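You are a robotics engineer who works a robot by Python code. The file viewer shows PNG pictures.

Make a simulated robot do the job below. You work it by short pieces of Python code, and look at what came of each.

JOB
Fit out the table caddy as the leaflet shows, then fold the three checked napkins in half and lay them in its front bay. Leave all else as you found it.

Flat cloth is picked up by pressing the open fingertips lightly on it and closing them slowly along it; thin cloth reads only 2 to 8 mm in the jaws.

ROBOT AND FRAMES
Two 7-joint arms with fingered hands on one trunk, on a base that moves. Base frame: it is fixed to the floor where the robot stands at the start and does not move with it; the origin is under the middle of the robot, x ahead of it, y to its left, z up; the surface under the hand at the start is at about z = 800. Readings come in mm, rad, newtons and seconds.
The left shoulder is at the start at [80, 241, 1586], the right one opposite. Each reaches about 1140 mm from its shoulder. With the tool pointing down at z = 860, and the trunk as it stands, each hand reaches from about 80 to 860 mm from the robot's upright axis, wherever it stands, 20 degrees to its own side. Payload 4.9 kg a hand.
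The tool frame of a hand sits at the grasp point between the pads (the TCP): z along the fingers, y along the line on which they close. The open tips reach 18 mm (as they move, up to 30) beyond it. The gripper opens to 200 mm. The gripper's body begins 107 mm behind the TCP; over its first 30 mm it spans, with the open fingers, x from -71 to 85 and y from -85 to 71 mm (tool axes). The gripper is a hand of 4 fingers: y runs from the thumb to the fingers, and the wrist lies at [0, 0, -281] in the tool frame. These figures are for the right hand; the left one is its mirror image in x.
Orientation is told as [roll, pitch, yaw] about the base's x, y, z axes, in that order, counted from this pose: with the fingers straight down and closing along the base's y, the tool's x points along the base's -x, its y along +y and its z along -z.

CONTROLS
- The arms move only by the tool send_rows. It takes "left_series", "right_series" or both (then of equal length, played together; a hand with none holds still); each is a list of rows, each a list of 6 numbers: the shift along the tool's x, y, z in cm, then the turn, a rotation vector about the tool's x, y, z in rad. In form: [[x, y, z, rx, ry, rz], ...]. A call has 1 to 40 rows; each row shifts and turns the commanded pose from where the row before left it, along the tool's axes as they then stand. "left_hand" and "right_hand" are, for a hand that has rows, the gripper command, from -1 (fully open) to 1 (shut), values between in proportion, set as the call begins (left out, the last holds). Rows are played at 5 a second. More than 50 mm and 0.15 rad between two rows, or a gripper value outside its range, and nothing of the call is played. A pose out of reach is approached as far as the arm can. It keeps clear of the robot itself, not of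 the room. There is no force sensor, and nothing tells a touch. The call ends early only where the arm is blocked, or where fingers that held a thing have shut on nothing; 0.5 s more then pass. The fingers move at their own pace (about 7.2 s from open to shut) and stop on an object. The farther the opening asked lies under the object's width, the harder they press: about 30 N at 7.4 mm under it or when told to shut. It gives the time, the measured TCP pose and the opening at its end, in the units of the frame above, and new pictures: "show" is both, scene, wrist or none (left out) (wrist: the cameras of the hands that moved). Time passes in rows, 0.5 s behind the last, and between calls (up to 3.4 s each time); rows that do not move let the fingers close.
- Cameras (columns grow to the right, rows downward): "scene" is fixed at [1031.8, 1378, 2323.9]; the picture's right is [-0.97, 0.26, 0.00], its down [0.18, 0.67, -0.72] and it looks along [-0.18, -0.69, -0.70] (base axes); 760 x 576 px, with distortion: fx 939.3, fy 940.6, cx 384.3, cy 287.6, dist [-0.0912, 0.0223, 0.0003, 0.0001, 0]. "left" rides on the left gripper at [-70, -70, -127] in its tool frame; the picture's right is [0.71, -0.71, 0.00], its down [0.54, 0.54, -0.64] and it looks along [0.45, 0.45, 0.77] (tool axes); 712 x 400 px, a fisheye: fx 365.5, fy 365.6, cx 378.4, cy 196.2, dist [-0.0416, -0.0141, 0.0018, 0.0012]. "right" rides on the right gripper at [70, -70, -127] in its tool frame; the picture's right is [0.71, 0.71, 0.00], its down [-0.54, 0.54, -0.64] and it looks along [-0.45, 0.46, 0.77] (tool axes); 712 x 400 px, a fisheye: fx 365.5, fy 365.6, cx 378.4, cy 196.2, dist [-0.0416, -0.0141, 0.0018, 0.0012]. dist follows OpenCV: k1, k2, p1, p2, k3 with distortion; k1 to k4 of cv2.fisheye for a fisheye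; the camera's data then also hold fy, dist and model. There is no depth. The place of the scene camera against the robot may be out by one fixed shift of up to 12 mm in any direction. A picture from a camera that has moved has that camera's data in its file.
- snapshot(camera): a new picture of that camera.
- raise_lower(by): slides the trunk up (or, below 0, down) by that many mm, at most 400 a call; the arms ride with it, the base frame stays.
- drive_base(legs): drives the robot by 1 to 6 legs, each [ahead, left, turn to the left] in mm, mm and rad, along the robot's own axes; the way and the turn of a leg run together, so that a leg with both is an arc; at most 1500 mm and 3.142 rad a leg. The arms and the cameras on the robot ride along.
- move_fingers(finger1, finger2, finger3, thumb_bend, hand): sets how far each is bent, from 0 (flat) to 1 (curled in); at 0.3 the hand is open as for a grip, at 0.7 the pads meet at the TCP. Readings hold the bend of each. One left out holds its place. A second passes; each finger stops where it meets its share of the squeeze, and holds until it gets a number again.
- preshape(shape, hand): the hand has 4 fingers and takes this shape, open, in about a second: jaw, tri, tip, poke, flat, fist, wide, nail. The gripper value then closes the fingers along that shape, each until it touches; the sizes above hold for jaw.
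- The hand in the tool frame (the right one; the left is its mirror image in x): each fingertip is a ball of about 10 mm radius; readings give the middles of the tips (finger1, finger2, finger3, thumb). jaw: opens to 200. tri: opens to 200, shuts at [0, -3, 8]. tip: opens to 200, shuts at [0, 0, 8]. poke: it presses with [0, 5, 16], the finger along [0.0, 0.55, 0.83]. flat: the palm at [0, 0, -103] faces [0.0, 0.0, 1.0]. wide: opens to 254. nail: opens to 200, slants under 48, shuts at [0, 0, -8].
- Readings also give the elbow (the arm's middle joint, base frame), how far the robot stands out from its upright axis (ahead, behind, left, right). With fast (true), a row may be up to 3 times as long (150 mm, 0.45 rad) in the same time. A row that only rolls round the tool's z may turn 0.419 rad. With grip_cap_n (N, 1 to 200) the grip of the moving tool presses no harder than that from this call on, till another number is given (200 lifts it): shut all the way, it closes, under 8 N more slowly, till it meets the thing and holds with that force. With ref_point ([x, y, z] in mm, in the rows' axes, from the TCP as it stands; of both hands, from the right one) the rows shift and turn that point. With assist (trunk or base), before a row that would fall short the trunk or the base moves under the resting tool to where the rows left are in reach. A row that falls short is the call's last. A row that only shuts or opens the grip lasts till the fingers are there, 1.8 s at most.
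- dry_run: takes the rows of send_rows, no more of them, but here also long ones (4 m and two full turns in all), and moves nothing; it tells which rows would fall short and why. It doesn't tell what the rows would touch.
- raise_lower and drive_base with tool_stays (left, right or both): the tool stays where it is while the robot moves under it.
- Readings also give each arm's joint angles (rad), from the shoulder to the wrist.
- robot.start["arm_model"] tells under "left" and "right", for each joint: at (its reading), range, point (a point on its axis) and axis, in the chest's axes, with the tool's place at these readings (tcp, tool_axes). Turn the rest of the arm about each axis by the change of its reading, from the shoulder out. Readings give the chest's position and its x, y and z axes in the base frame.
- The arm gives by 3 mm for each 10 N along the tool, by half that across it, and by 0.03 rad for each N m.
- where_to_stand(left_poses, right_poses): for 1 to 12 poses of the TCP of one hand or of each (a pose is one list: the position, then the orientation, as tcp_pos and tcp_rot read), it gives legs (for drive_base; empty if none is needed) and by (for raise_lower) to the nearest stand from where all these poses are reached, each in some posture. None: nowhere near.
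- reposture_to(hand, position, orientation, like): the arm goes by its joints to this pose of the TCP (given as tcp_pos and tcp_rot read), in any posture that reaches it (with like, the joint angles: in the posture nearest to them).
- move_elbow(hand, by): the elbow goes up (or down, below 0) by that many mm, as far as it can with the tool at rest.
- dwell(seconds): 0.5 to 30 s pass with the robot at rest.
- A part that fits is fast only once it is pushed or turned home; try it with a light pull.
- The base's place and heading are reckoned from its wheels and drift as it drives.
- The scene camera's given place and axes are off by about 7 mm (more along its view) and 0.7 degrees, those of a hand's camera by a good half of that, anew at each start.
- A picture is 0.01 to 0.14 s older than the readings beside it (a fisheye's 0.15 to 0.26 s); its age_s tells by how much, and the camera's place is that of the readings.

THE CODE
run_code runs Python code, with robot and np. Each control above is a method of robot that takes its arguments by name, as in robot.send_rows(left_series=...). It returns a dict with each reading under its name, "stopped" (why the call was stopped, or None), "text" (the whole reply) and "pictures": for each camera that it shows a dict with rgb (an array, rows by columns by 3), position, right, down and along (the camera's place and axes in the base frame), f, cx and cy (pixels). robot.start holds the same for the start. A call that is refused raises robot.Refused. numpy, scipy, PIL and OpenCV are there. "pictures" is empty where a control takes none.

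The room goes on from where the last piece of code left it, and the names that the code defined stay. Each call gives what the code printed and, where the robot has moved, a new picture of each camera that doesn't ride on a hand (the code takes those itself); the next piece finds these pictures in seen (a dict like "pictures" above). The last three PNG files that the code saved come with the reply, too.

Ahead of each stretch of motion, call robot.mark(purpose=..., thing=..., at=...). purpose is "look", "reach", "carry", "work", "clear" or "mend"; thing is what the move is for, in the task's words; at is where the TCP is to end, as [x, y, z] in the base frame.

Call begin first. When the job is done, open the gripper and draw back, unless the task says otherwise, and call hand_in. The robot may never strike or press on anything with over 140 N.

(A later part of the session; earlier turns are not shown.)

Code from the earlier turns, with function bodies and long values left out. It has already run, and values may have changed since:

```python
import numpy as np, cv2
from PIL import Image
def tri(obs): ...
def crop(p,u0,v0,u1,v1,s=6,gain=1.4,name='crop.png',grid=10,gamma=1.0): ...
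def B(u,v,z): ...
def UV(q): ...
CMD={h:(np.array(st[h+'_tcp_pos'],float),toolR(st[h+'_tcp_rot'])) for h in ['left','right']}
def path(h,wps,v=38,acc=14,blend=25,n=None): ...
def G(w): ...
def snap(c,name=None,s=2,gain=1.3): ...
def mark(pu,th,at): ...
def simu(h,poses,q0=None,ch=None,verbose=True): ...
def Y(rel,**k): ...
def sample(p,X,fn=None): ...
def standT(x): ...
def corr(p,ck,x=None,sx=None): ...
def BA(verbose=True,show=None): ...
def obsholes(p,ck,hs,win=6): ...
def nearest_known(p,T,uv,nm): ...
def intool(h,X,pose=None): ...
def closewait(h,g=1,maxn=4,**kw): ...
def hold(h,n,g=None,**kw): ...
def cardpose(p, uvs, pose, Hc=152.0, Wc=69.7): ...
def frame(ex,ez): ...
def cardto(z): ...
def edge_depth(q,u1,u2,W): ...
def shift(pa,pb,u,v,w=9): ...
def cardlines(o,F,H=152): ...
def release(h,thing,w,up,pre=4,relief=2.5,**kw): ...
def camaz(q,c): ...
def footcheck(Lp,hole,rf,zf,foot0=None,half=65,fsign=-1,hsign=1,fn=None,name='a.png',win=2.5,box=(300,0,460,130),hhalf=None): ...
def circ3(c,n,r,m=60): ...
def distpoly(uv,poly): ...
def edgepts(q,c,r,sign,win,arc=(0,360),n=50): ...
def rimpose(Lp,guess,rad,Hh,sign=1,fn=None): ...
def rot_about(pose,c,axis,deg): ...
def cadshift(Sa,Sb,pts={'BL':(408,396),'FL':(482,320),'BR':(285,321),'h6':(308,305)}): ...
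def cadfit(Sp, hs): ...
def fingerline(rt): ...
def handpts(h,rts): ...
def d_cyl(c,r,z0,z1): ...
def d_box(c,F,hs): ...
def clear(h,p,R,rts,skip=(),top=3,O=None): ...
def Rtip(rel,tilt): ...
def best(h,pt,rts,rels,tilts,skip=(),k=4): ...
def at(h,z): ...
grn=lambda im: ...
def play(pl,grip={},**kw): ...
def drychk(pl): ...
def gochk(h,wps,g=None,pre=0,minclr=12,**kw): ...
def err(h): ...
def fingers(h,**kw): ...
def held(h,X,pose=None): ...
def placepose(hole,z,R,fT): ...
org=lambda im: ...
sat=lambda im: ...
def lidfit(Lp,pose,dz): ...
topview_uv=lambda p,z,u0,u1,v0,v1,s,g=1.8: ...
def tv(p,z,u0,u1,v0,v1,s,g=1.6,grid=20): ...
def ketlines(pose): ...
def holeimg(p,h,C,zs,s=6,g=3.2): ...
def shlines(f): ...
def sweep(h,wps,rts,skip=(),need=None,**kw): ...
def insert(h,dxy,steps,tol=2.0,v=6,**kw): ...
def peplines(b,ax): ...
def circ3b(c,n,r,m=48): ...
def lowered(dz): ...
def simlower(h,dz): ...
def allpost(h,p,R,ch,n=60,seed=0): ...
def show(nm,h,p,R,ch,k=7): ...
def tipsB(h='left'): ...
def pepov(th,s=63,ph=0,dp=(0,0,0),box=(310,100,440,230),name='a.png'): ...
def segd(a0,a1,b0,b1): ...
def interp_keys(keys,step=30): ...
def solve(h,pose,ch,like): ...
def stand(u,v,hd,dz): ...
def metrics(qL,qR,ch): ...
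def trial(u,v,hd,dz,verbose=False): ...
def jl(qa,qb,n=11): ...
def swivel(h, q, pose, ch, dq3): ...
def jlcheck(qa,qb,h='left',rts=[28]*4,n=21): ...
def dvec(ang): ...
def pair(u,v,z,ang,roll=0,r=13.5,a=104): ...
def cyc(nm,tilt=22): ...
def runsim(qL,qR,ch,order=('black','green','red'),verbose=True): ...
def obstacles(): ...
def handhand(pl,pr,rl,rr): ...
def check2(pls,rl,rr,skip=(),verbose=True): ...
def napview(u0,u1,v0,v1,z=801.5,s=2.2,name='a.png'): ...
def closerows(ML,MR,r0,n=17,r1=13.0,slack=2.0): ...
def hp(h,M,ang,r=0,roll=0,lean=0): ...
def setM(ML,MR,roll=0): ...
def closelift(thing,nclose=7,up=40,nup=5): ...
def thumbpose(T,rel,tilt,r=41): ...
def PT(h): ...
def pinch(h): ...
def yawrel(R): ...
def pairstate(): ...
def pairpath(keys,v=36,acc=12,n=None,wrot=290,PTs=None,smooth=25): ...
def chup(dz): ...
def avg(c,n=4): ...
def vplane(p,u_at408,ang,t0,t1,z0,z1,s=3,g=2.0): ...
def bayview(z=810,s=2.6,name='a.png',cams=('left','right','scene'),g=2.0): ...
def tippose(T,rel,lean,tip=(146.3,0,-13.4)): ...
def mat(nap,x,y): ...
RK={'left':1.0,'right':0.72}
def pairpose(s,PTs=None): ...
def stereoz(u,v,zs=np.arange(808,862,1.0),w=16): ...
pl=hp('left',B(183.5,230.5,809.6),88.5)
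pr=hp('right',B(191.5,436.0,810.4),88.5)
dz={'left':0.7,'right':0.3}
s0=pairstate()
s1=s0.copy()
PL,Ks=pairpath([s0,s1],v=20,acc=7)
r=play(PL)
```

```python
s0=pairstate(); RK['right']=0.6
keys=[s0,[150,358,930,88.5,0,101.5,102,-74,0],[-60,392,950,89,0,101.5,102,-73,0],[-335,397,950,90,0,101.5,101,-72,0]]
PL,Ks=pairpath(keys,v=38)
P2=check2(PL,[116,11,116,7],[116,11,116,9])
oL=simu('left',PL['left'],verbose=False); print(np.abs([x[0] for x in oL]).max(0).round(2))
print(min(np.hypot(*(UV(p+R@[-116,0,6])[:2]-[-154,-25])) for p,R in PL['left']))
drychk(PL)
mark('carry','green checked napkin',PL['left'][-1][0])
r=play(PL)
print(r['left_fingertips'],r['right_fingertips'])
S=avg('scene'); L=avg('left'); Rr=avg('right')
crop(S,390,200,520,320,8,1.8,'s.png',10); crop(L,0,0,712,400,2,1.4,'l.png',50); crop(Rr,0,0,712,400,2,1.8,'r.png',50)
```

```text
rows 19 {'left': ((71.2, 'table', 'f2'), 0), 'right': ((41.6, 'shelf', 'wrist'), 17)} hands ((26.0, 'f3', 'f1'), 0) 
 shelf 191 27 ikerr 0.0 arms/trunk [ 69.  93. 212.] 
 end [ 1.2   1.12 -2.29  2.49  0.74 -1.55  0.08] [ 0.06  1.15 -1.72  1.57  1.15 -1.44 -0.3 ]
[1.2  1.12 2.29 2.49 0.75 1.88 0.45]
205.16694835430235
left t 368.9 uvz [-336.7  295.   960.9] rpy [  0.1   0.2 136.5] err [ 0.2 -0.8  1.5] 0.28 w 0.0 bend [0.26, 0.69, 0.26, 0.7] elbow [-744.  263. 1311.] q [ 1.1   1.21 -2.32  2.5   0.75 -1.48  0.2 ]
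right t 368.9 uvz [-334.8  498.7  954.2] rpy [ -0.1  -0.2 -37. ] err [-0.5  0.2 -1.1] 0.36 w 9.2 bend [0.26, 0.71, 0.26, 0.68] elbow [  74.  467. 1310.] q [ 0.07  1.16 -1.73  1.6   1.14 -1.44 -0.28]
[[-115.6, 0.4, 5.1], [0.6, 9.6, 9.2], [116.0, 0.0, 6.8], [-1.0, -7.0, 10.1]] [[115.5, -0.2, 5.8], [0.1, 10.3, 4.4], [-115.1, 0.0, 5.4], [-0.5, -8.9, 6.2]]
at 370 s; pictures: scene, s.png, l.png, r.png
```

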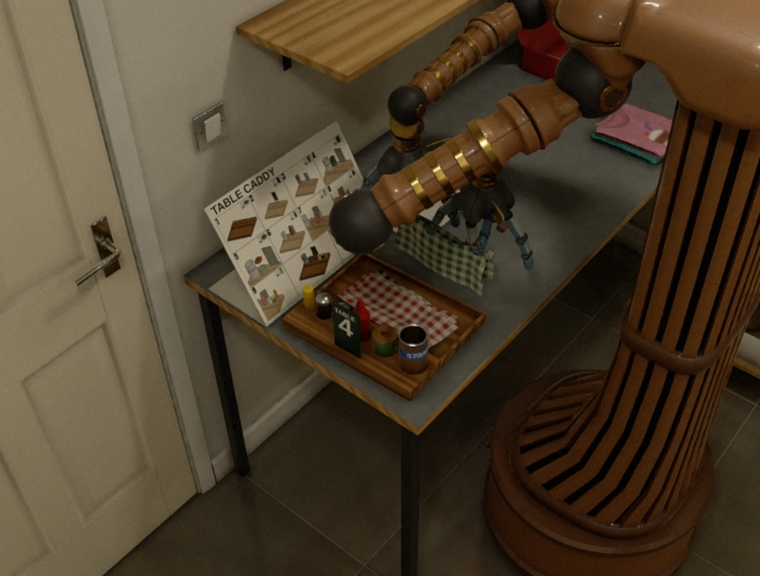

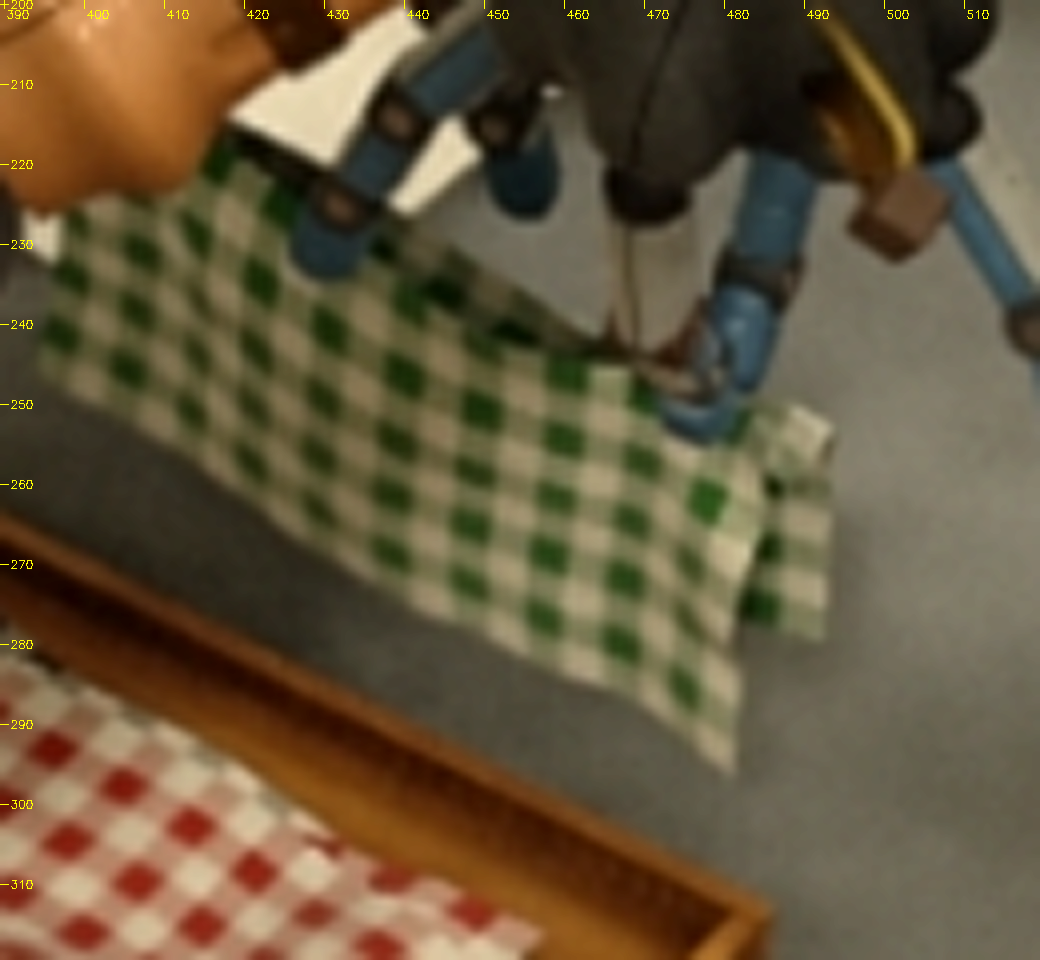

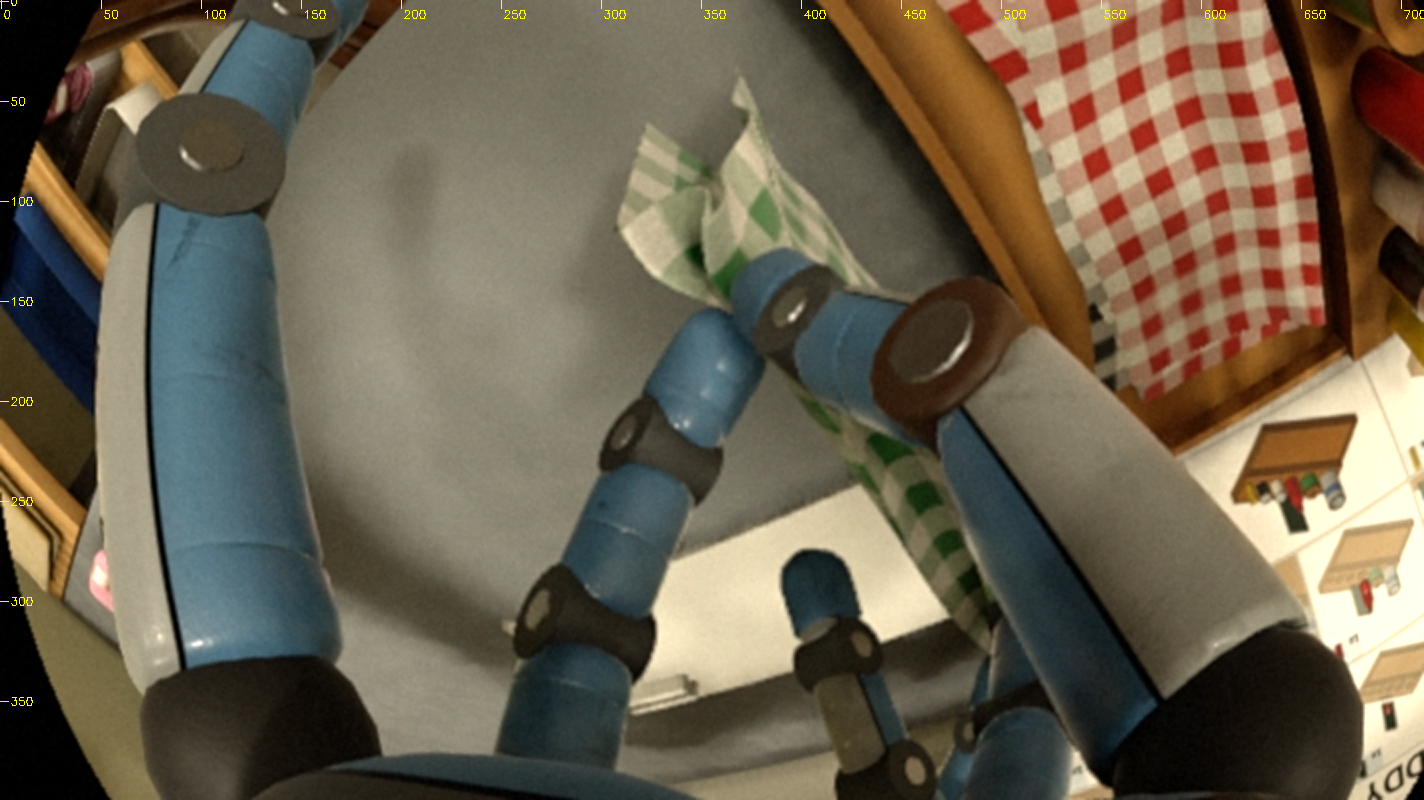

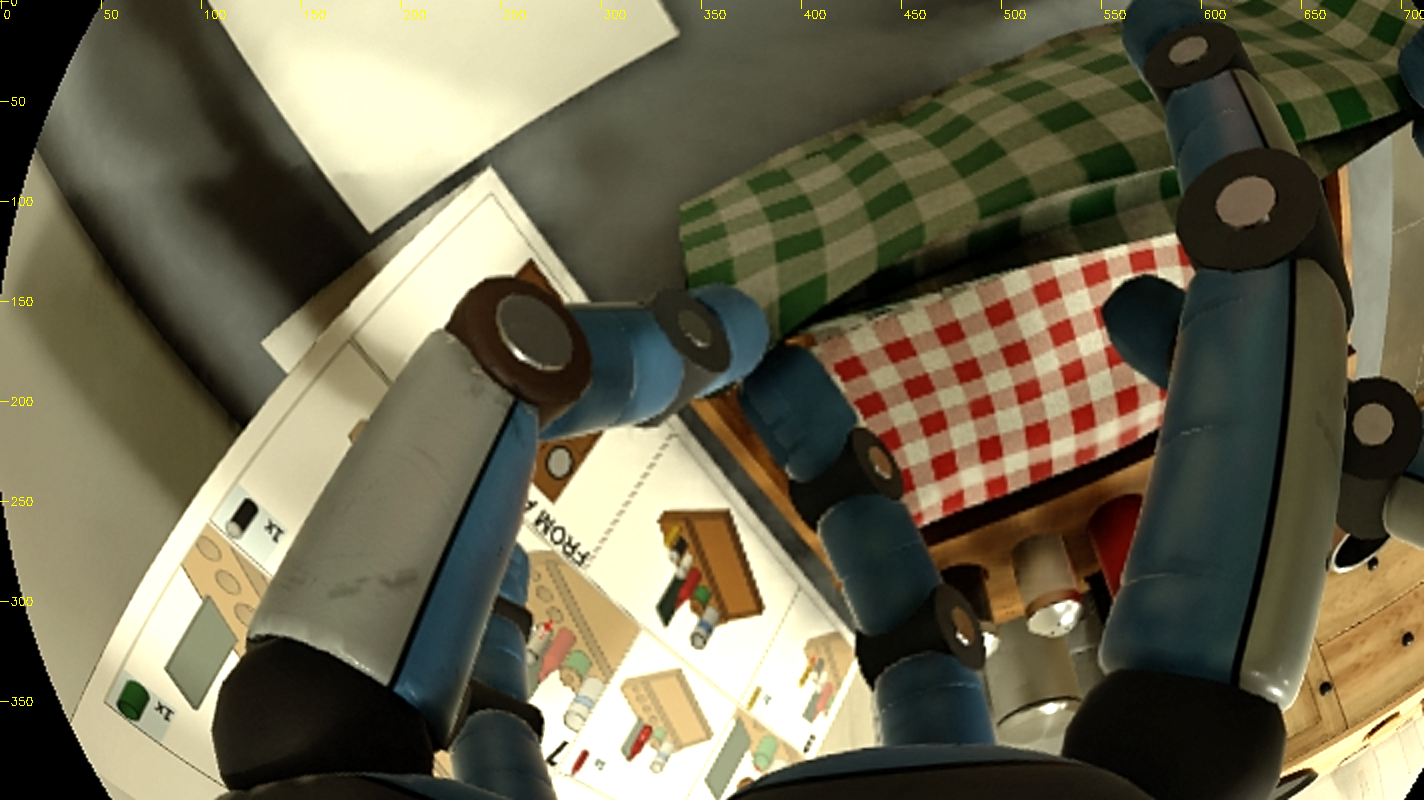

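```python
Sc=corr(S,'scene'); Lc=corr(L,'left'); Rc=corr(Rr,'right')
for a,b in (((481,296.5),(369.5,36)),((492.5,279.5),(323,61))):
    X,e=tri([(Sc,a),(Lc,b)]); print(UV(X).round(1),e)
print(UV(pinch('left')),UV(pinch('right')))
Image.fromarray(np.vstack([vplane(Rc,-330,90,-168,172,800,980,2.5,1.7),vplane(Sc,-342,90,-168,172,800,980,2.5,1.7)])).save('a.png')
bayview(816,cams=('left','scene'),name='b.png',g=1.6)
s0=pairstate(); RK['right']=0.6
sA=np.array([-520,392,848,90,26,101,94,-60,0],float)
keys=[s0,[-385,396,942,90,3,101.5,100,-71,0],[-440,394,908,90,12,101.5,97,-67,0],[-492,393,872,90,22,101,95,-62,0],sA]
PL,Ks=pairpath(keys,v=22,acc=8)
P2=check2(PL,[116,10,116,7],[116,11,116,9]); drychk(PL)
pp=pairpose(sA); print(clear('left',*pp['left'],[None,24,None,24],(),1),clear('right',*pp['right'],[None,24,None,24],(),2),UV(pp['right'][0]+pp['right'][1]@[116,0,6]).round(),UV(pp['left'][0]+pp['left'][1]@[116,0,6]).round())
```

```text
[-342.1  276.1  816.8] [array([-0., -0.]), array([-0.1, -0. ])]
[-315.7  265.   857.1] [array([0.4, 0. ]), array([1.3, 0.5])]
[-335.625759    295.83678729  949.75      ] [-335.   498.5  950. ]
rows 14 {'left': ((20.9, 'tin', 'th'), 13), 'right': ((19.1, 'table', 'f1'), 13)} hands ((26.5, 'f3', 'f1'), 6) 
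 shelf 224 25 ikerr 0.0 arms/trunk [ 83. 183. 144.] 
 end [ 1.25  1.15 -2.53  2.24  0.5  -1.68 -0.1 ] [-0.28  1.02 -1.63  1.08  1.13 -1.01 -0.65]
[(15.3, 'tin', 'th')] [(12.4, 'leaflet', 'f3'), (24.2, 'block', 'f2')] [-464.  393.  832.] [-527.  407.  855.]
at 370 s; pictures: scene, a.png, b.png
```

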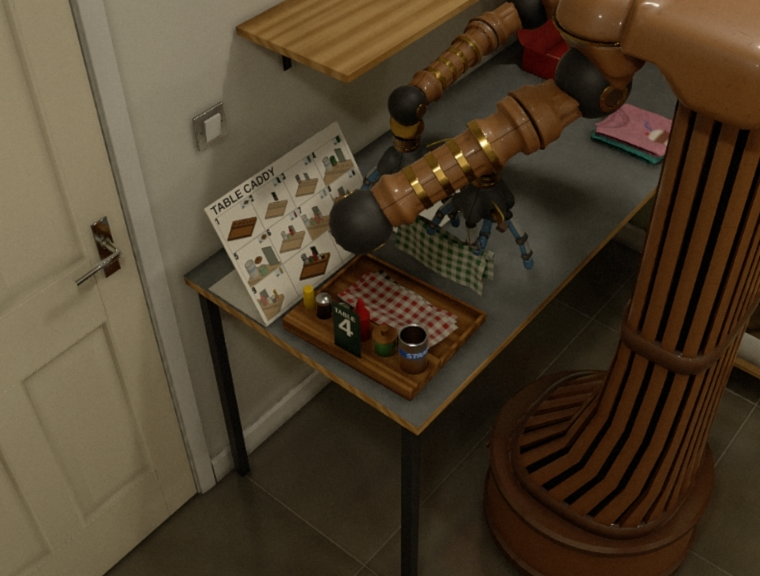

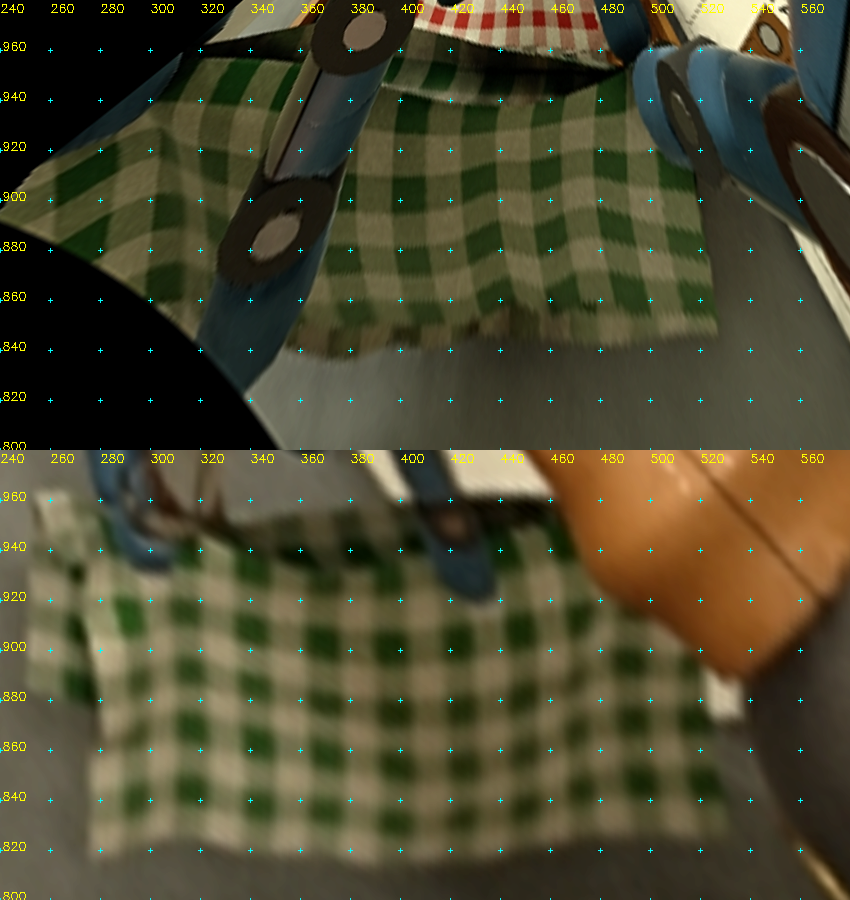

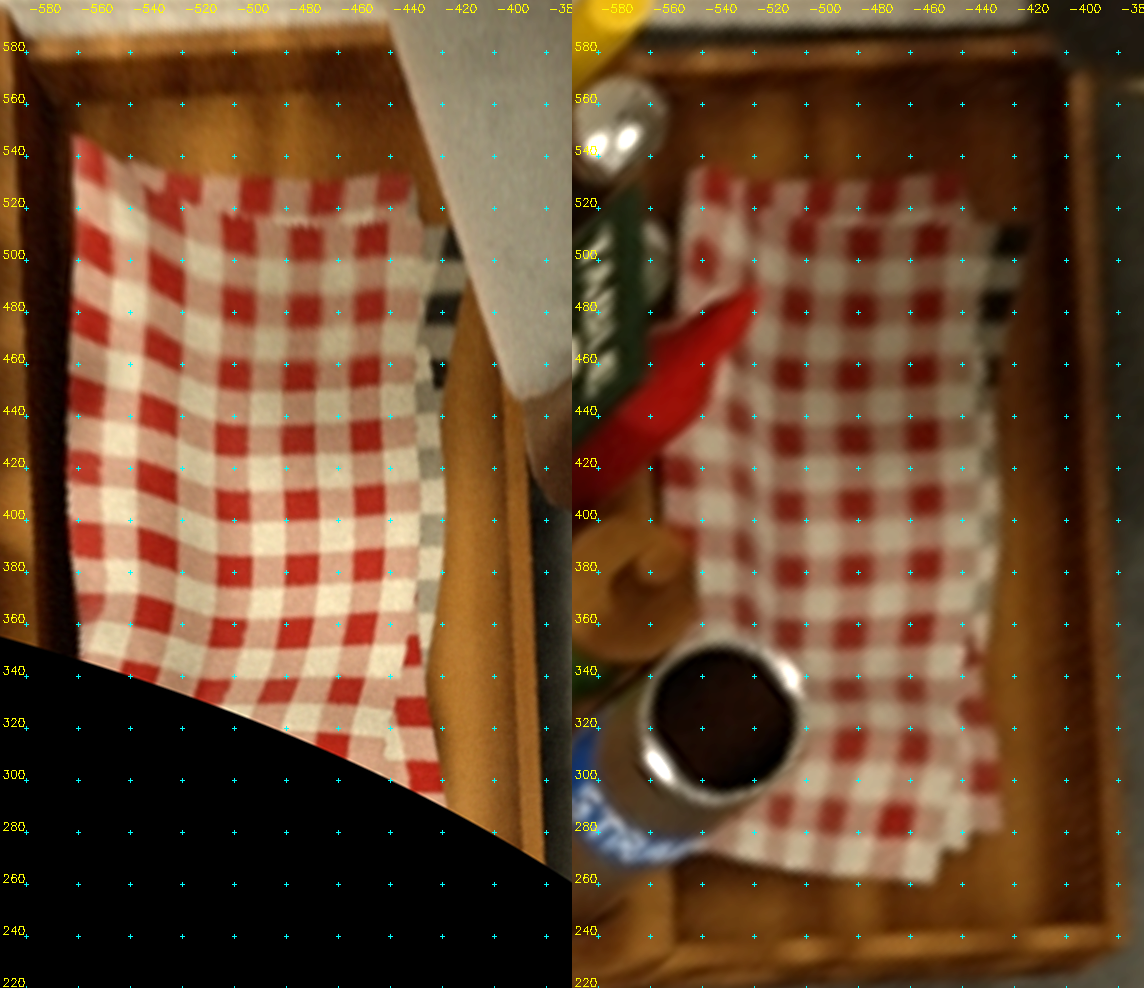

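```python
sA=np.array([-521,393,849,91,26,101.5,94,-60,0],float)
keys=[s0,[-385,396,946,90,3,101.5,100,-71,0],[-440,395,912,90,12,101.5,97,-67,0],[-492,394,874,91,22,101.5,95,-62,0],sA]
PL,Ks=pairpath(keys,v=22,acc=8); PTs={h:PT(h) for h in CMD}
P2=check2(PL,[116,10,116,7],[116,11,116,9]); drychk(PL)
mark('carry','green checked napkin',PL['left'][-1][0])
r=play(PL)
S=avg('scene'); L=avg('left'); Rr=avg('right'); crop(L,0,0,712,400,2,1.4,'l.png',50); crop(Rr,0,0,712,400,2,1.8,'r.png',50); bayview(818,g=1.7)
```

```text
rows 14 {'left': ((21.8, 'tin', 'th'), 13), 'right': ((20.1, 'table', 'f1'), 13)} hands ((26.5, 'f3', 'f1'), 6) 
 shelf 224 25 ikerr 0.0 arms/trunk [ 82. 183. 142.] 
 end [ 1.22  1.16 -2.53  2.23  0.53 -1.67 -0.07] [-0.29  1.02 -1.62  1.07  1.14 -1.01 -0.68]
left t 372.9 uvz [-515.8  291.9  858.8] rpy [-25.7   2.  130.1] err [0.3 0.2 0.6] 0.41 w 0.0 bend [0.26, 0.69, 0.26, 0.7] elbow [-754.  245. 1310.] q [ 1.13  1.22 -2.56  2.24  0.57 -1.61  0.04]
right t 372.9 uvz [-521.4  495.6  851.9] rpy [ 13.3  -7.6 -24.9] err [-0.8  0.9 -2. ] 0.46 w 9.2 bend [0.26, 0.71, 0.26, 0.68] elbow [ -60.  410. 1261.] q [-0.29  1.02 -1.62  1.08  1.13 -1.02 -0.67]
at 373 s; pictures: scene, l.png, r.png, a.png
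```

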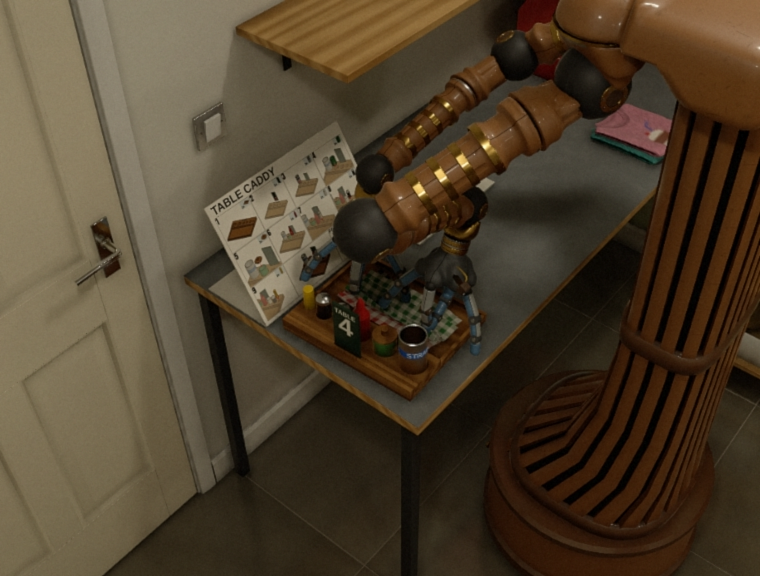

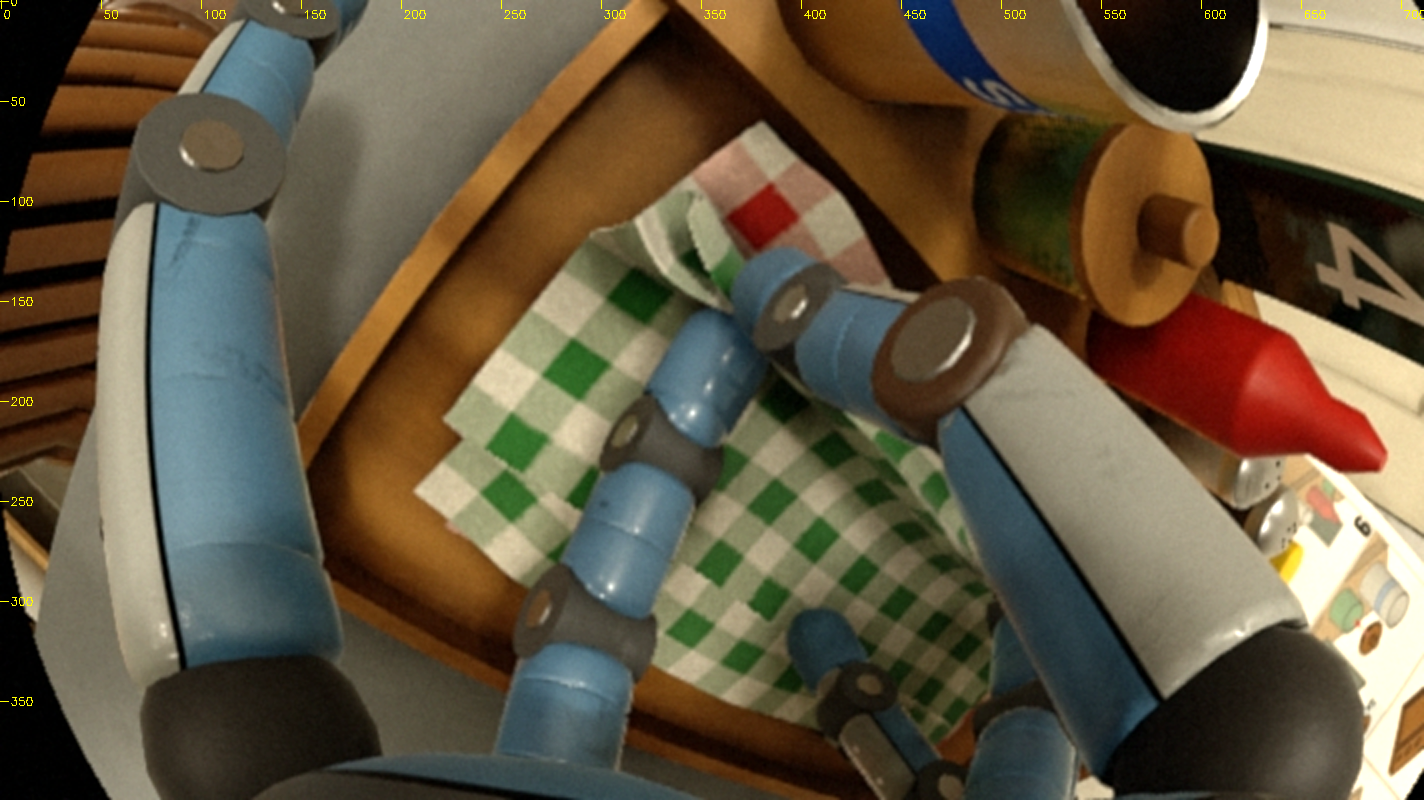

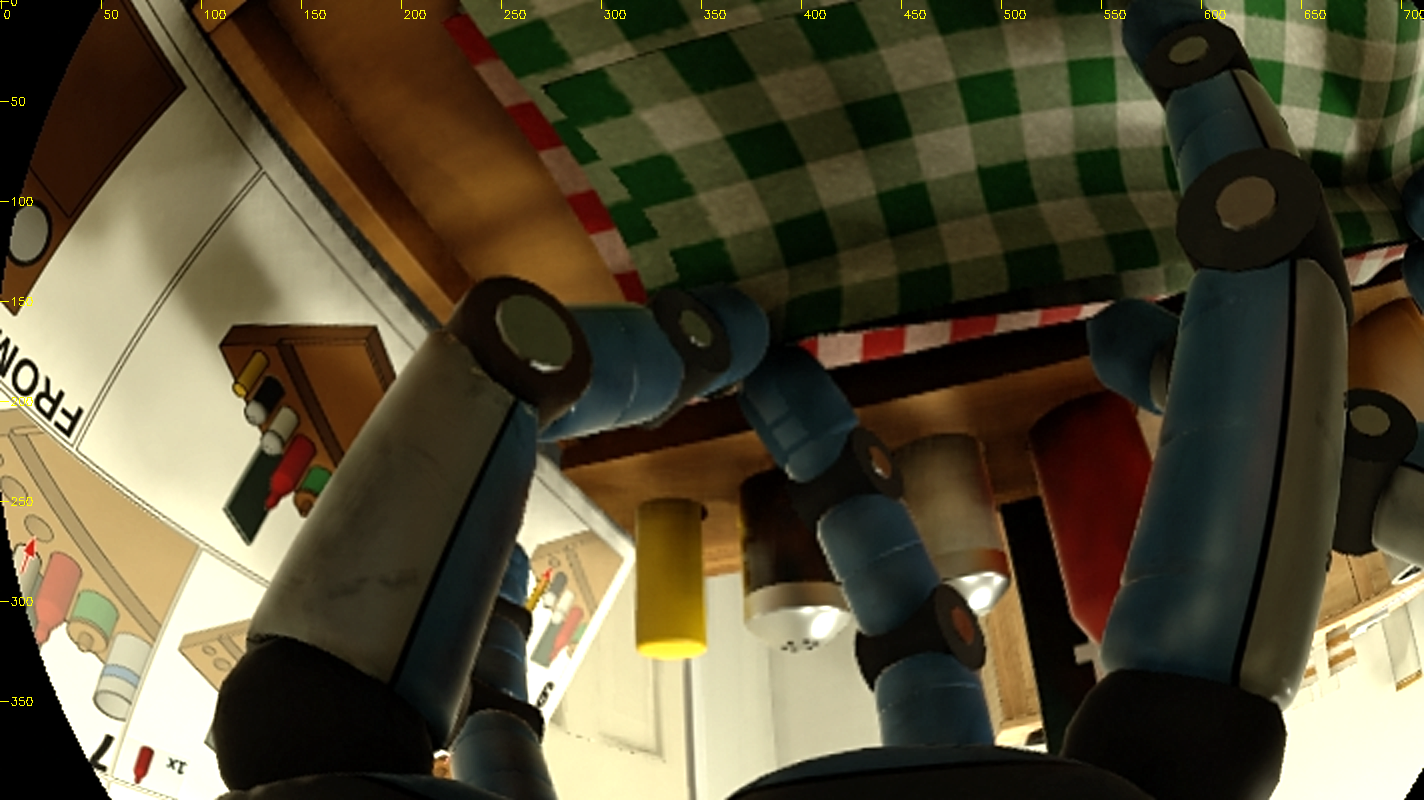

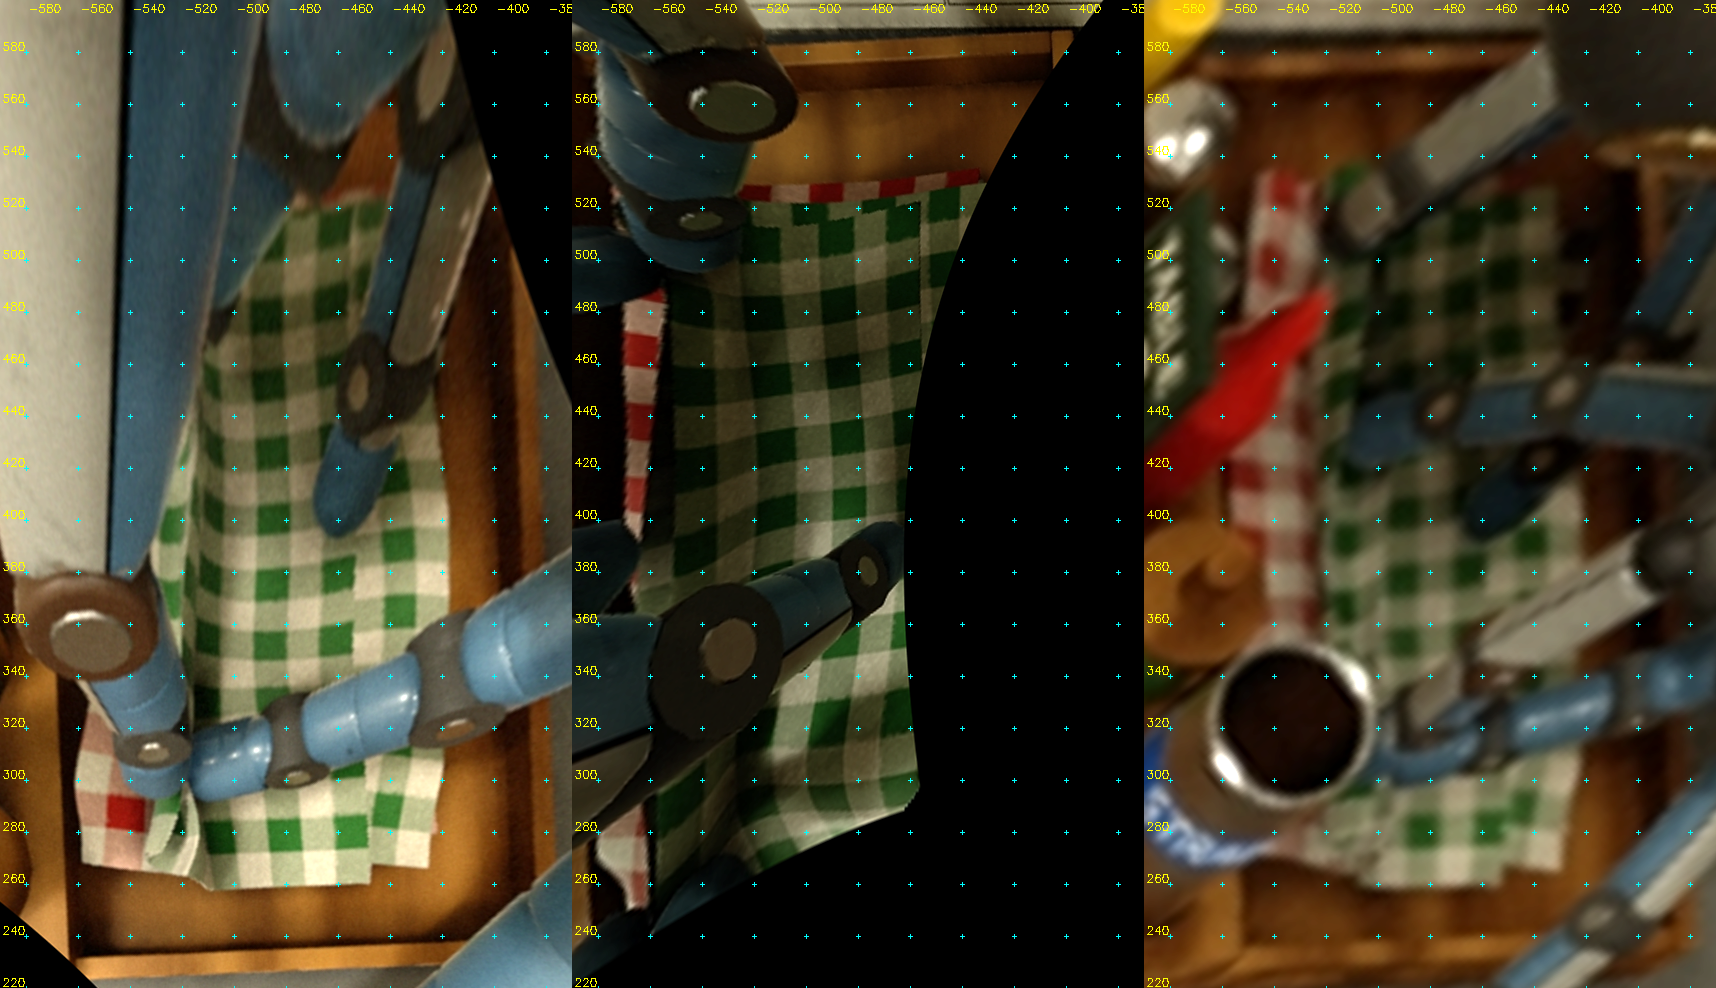

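```python
pp=pairpose(sA,PTs); sC=np.array([-500,390,900,92,18,103,96,-60,0],float)
PL2,_=pairpath([sA,(sA+sC)/2+[-3,0,0,0,3,0,0,0,0],sC],v=18,acc=7,PTs=PTs)
PL={h:[(pp[h][0]+[0,0,0.3*i],pp[h][1]) for i in (1,2,3)]+PL2[h] for h in CMD}
P2=check2(PL,[None,25,None,25],[None,25,None,25]); drychk(PL)
mark('clear','green checked napkin',PL['left'][-1][0])
r=play(PL,{'left':G(30),'right':G(30)})
print(r['left_fingertips'],r['right_fingertips'])
S=avg('scene'); L=avg('left'); Rr=avg('right'); crop(L,0,0,712,400,2,1.4,'l.png',50); crop(Rr,0,0,712,400,2,1.8,'r.png',50); bayview(818,g=1.6)
```

```text
rows 10 {'left': ((15.6, 'tin', 'th'), 0), 'right': ((12.7, 'leaflet', 'f3'), 0)} hands ((24.4, 'f3', 'f1'), 0) 
 shelf 226 59 ikerr 0.0 arms/trunk [ 82. 206. 143.] 
 end [ 1.02  1.43 -2.56  2.39  0.7  -1.4   0.23] [-0.25  1.09 -1.63  1.19  1.16 -1.16 -0.63]
left t 376.1 uvz [-494.   287.   910.5] rpy [-18.1   2.2 132.9] err [ 0.7 -0.2  0.9] 0.44 w 31.2 bend [0.0, 0.64, 0.0, 0.64] elbow [-779.  220. 1341.] q [ 1.22  1.29 -2.49  2.4   0.63 -1.57  0.04]
right t 376.1 uvz [-502.9  494.6  903.4] rpy [  9.4  -5.3 -23.5] err [-1.   1.4 -1.7] 0.34 w 30.4 bend [0.0, 0.64, 0.0, 0.64] elbow [ -51.  432. 1290.] q [-0.25  1.1  -1.63  1.19  1.16 -1.16 -0.61]
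[[-145.0, -0.3, -12.5], [0.1, 25.3, 7.8], [146.6, -0.4, -12.7], [0.3, -24.8, 7.8]] [[143.4, -0.3, -10.3], [0.5, 23.7, 7.9], [-144.3, 0.0, -12.7], [0.1, -24.9, 7.8]]
at 376 s; pictures: scene, l.png, r.png, a.png
```

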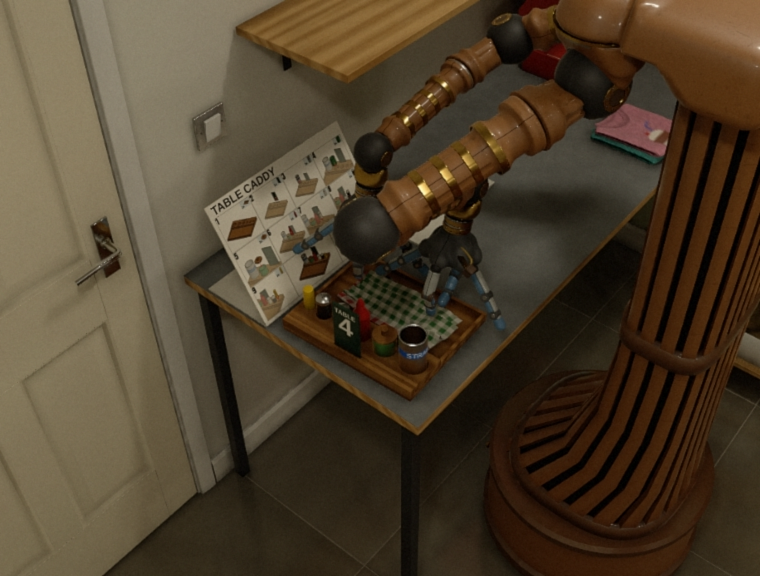

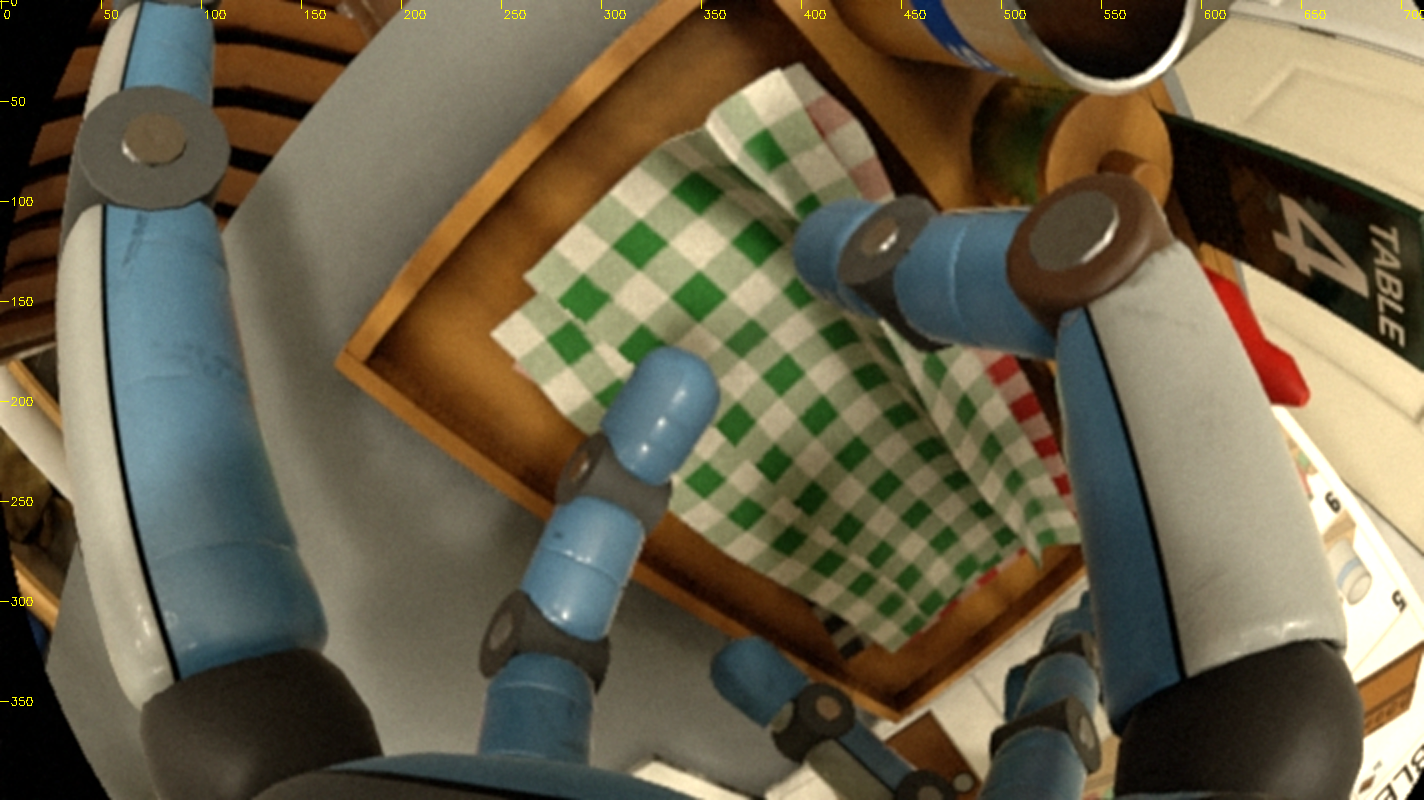

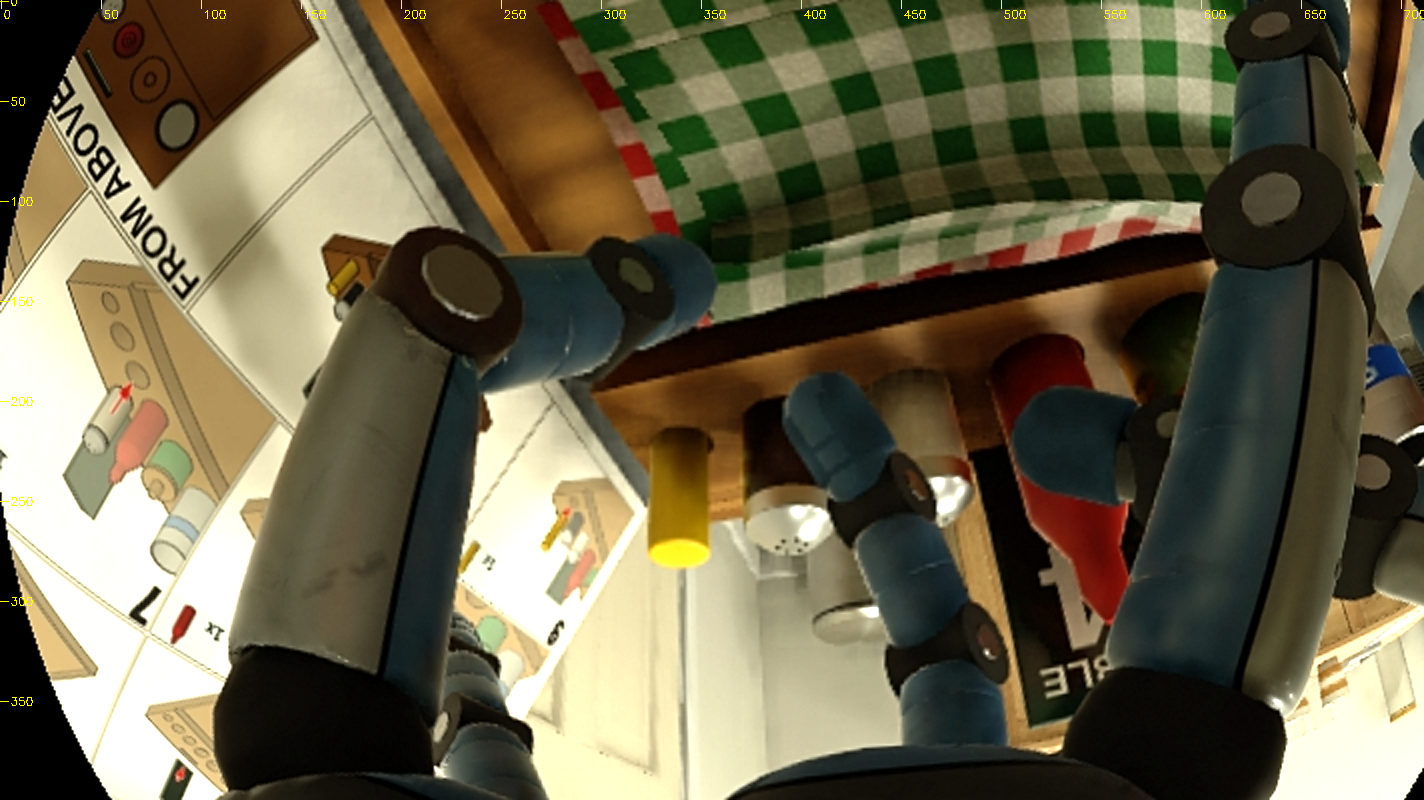

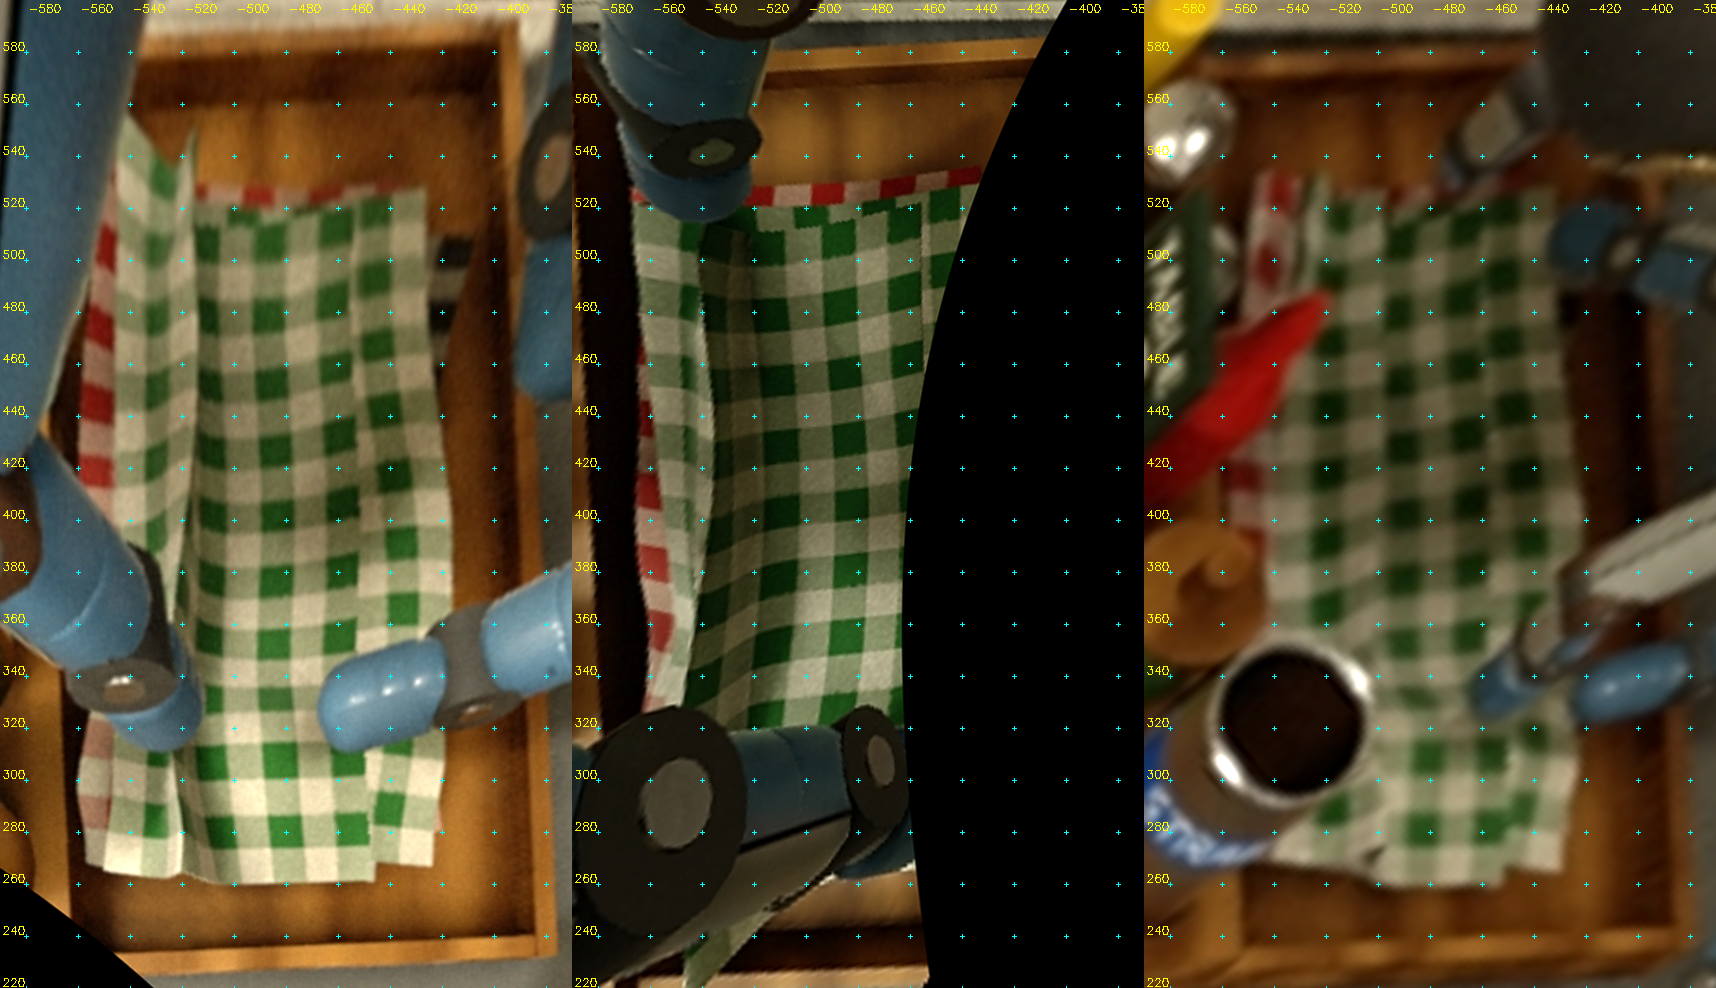

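```python
wR=[(B(-420,494,932),Y(31)),(B(-230,450,945),Y(15)),(B(-60,400,965),Y(0))]
PR=path('right',wR,v=42,blend=60)
wL=[(B(-480,270,905),tippose(B(0,0,0),185,6)[1]),tippose(B(-478,395,852),183,17),tippose(B(-478,395,821),183,17)]
PLf=[CMD['left']]*3+path('left',wL,v=22,acc=8,blend=20)
PLf+=[tippose(B(-478+d,395,821),183-d*0.05,17) for d in (0,3,8,14,20,26,31,35,36)]
PL={'left':PLf,'right':PR}
P2=check2(PL,[None,25,None,25],[None,41,None,41]); drychk(PL)
O=obstacles(); print(min(clear('left',p,R,[None,25,None,25],('table',),1,O)[0] for p,R in PLf), min(clear('right',p,R,[None,41,None,41],(),1,O)[0] for p,R in PR))
```

```text
rows 24 {'left': ((8.2, 'table', 'f3'), 14), 'right': ((38.6, 'leaflet', 'f3'), 0)} hands ((14.2, 'f3', 'f2'), 1) 
 shelf 228 33 ikerr 0.0 arms/trunk [ 89. 217. 160.] 
 end [ 1.21  1.28 -2.49  2.19  1.02 -1.19 -0.34] [ 0.8   1.18 -2.05  2.25  0.97 -1.47  0.01]
(12.5, 'wallL', 'f2') (38.6, 'leaflet', 'f3')
at 376 s; pictures: scene
```

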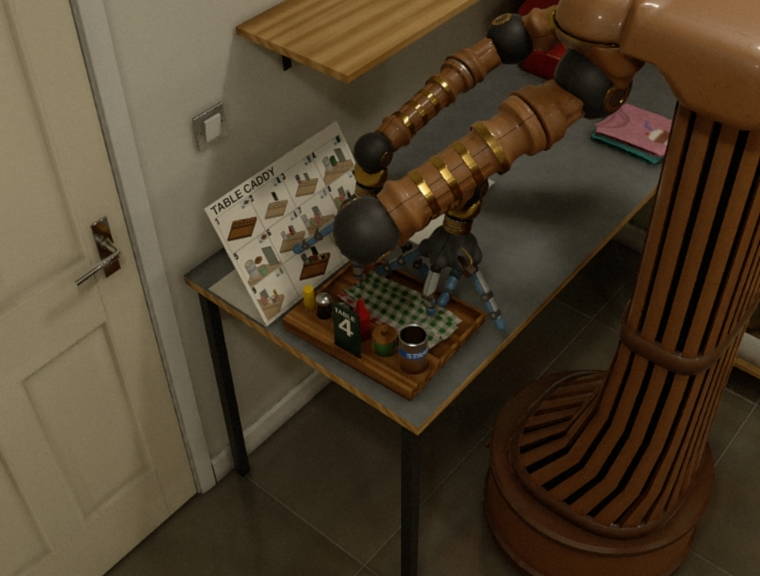

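```python
mark('work','green checked napkin',PLf[-1][0])
r=play(PL,{'right':G(62)})
print(UV(tipsB('left')).round(1),r['left_fingertips'])
L=avg('left'); Rr=avg('right'); S=avg('scene'); crop(L,0,0,712,400,2,1.4,'l.png',50); crop(S,280,210,520,410,5,1.5,'s.png',20); bayview(817,cams=('left','scene'),g=1.6)
```

```text
left t 381.4 uvz [-438.3  250.5  852.5] rpy [  0.  -16.2 126.8] err [ 0.7 -0.7  1.5] 0.84 w 31.2 bend [0.0, 0.64, 0.0, 0.64] elbow [-779.  219. 1338.] q [ 1.22  1.28 -2.5   2.2   1.   -1.18 -0.33]
right t 381.4 uvz [-61.5 399.4 964.3] rpy [ -0.   -0.1 -54.7] err [-1.5 -0.6 -0.7] 0.11 w 61.6 bend [0.0, 0.58, 0.0, 0.58] elbow [ 349.  374. 1309.] q [ 0.78  1.18 -2.06  2.25  0.96 -1.47  0.03]
[[-435.   114.8  905. ]
 [-413.   249.1  845. ]
 [-442.1  391.9  823.6]
 [-463.   248.   844.9]] [[-145.0, -0.3, -12.5], [0.1, 25.3, 7.8], [143.9, -0.1, -11.8], [0.3, -24.8, 7.8]]
at 382 s; pictures: scene, l.png, s.png, a.png
```

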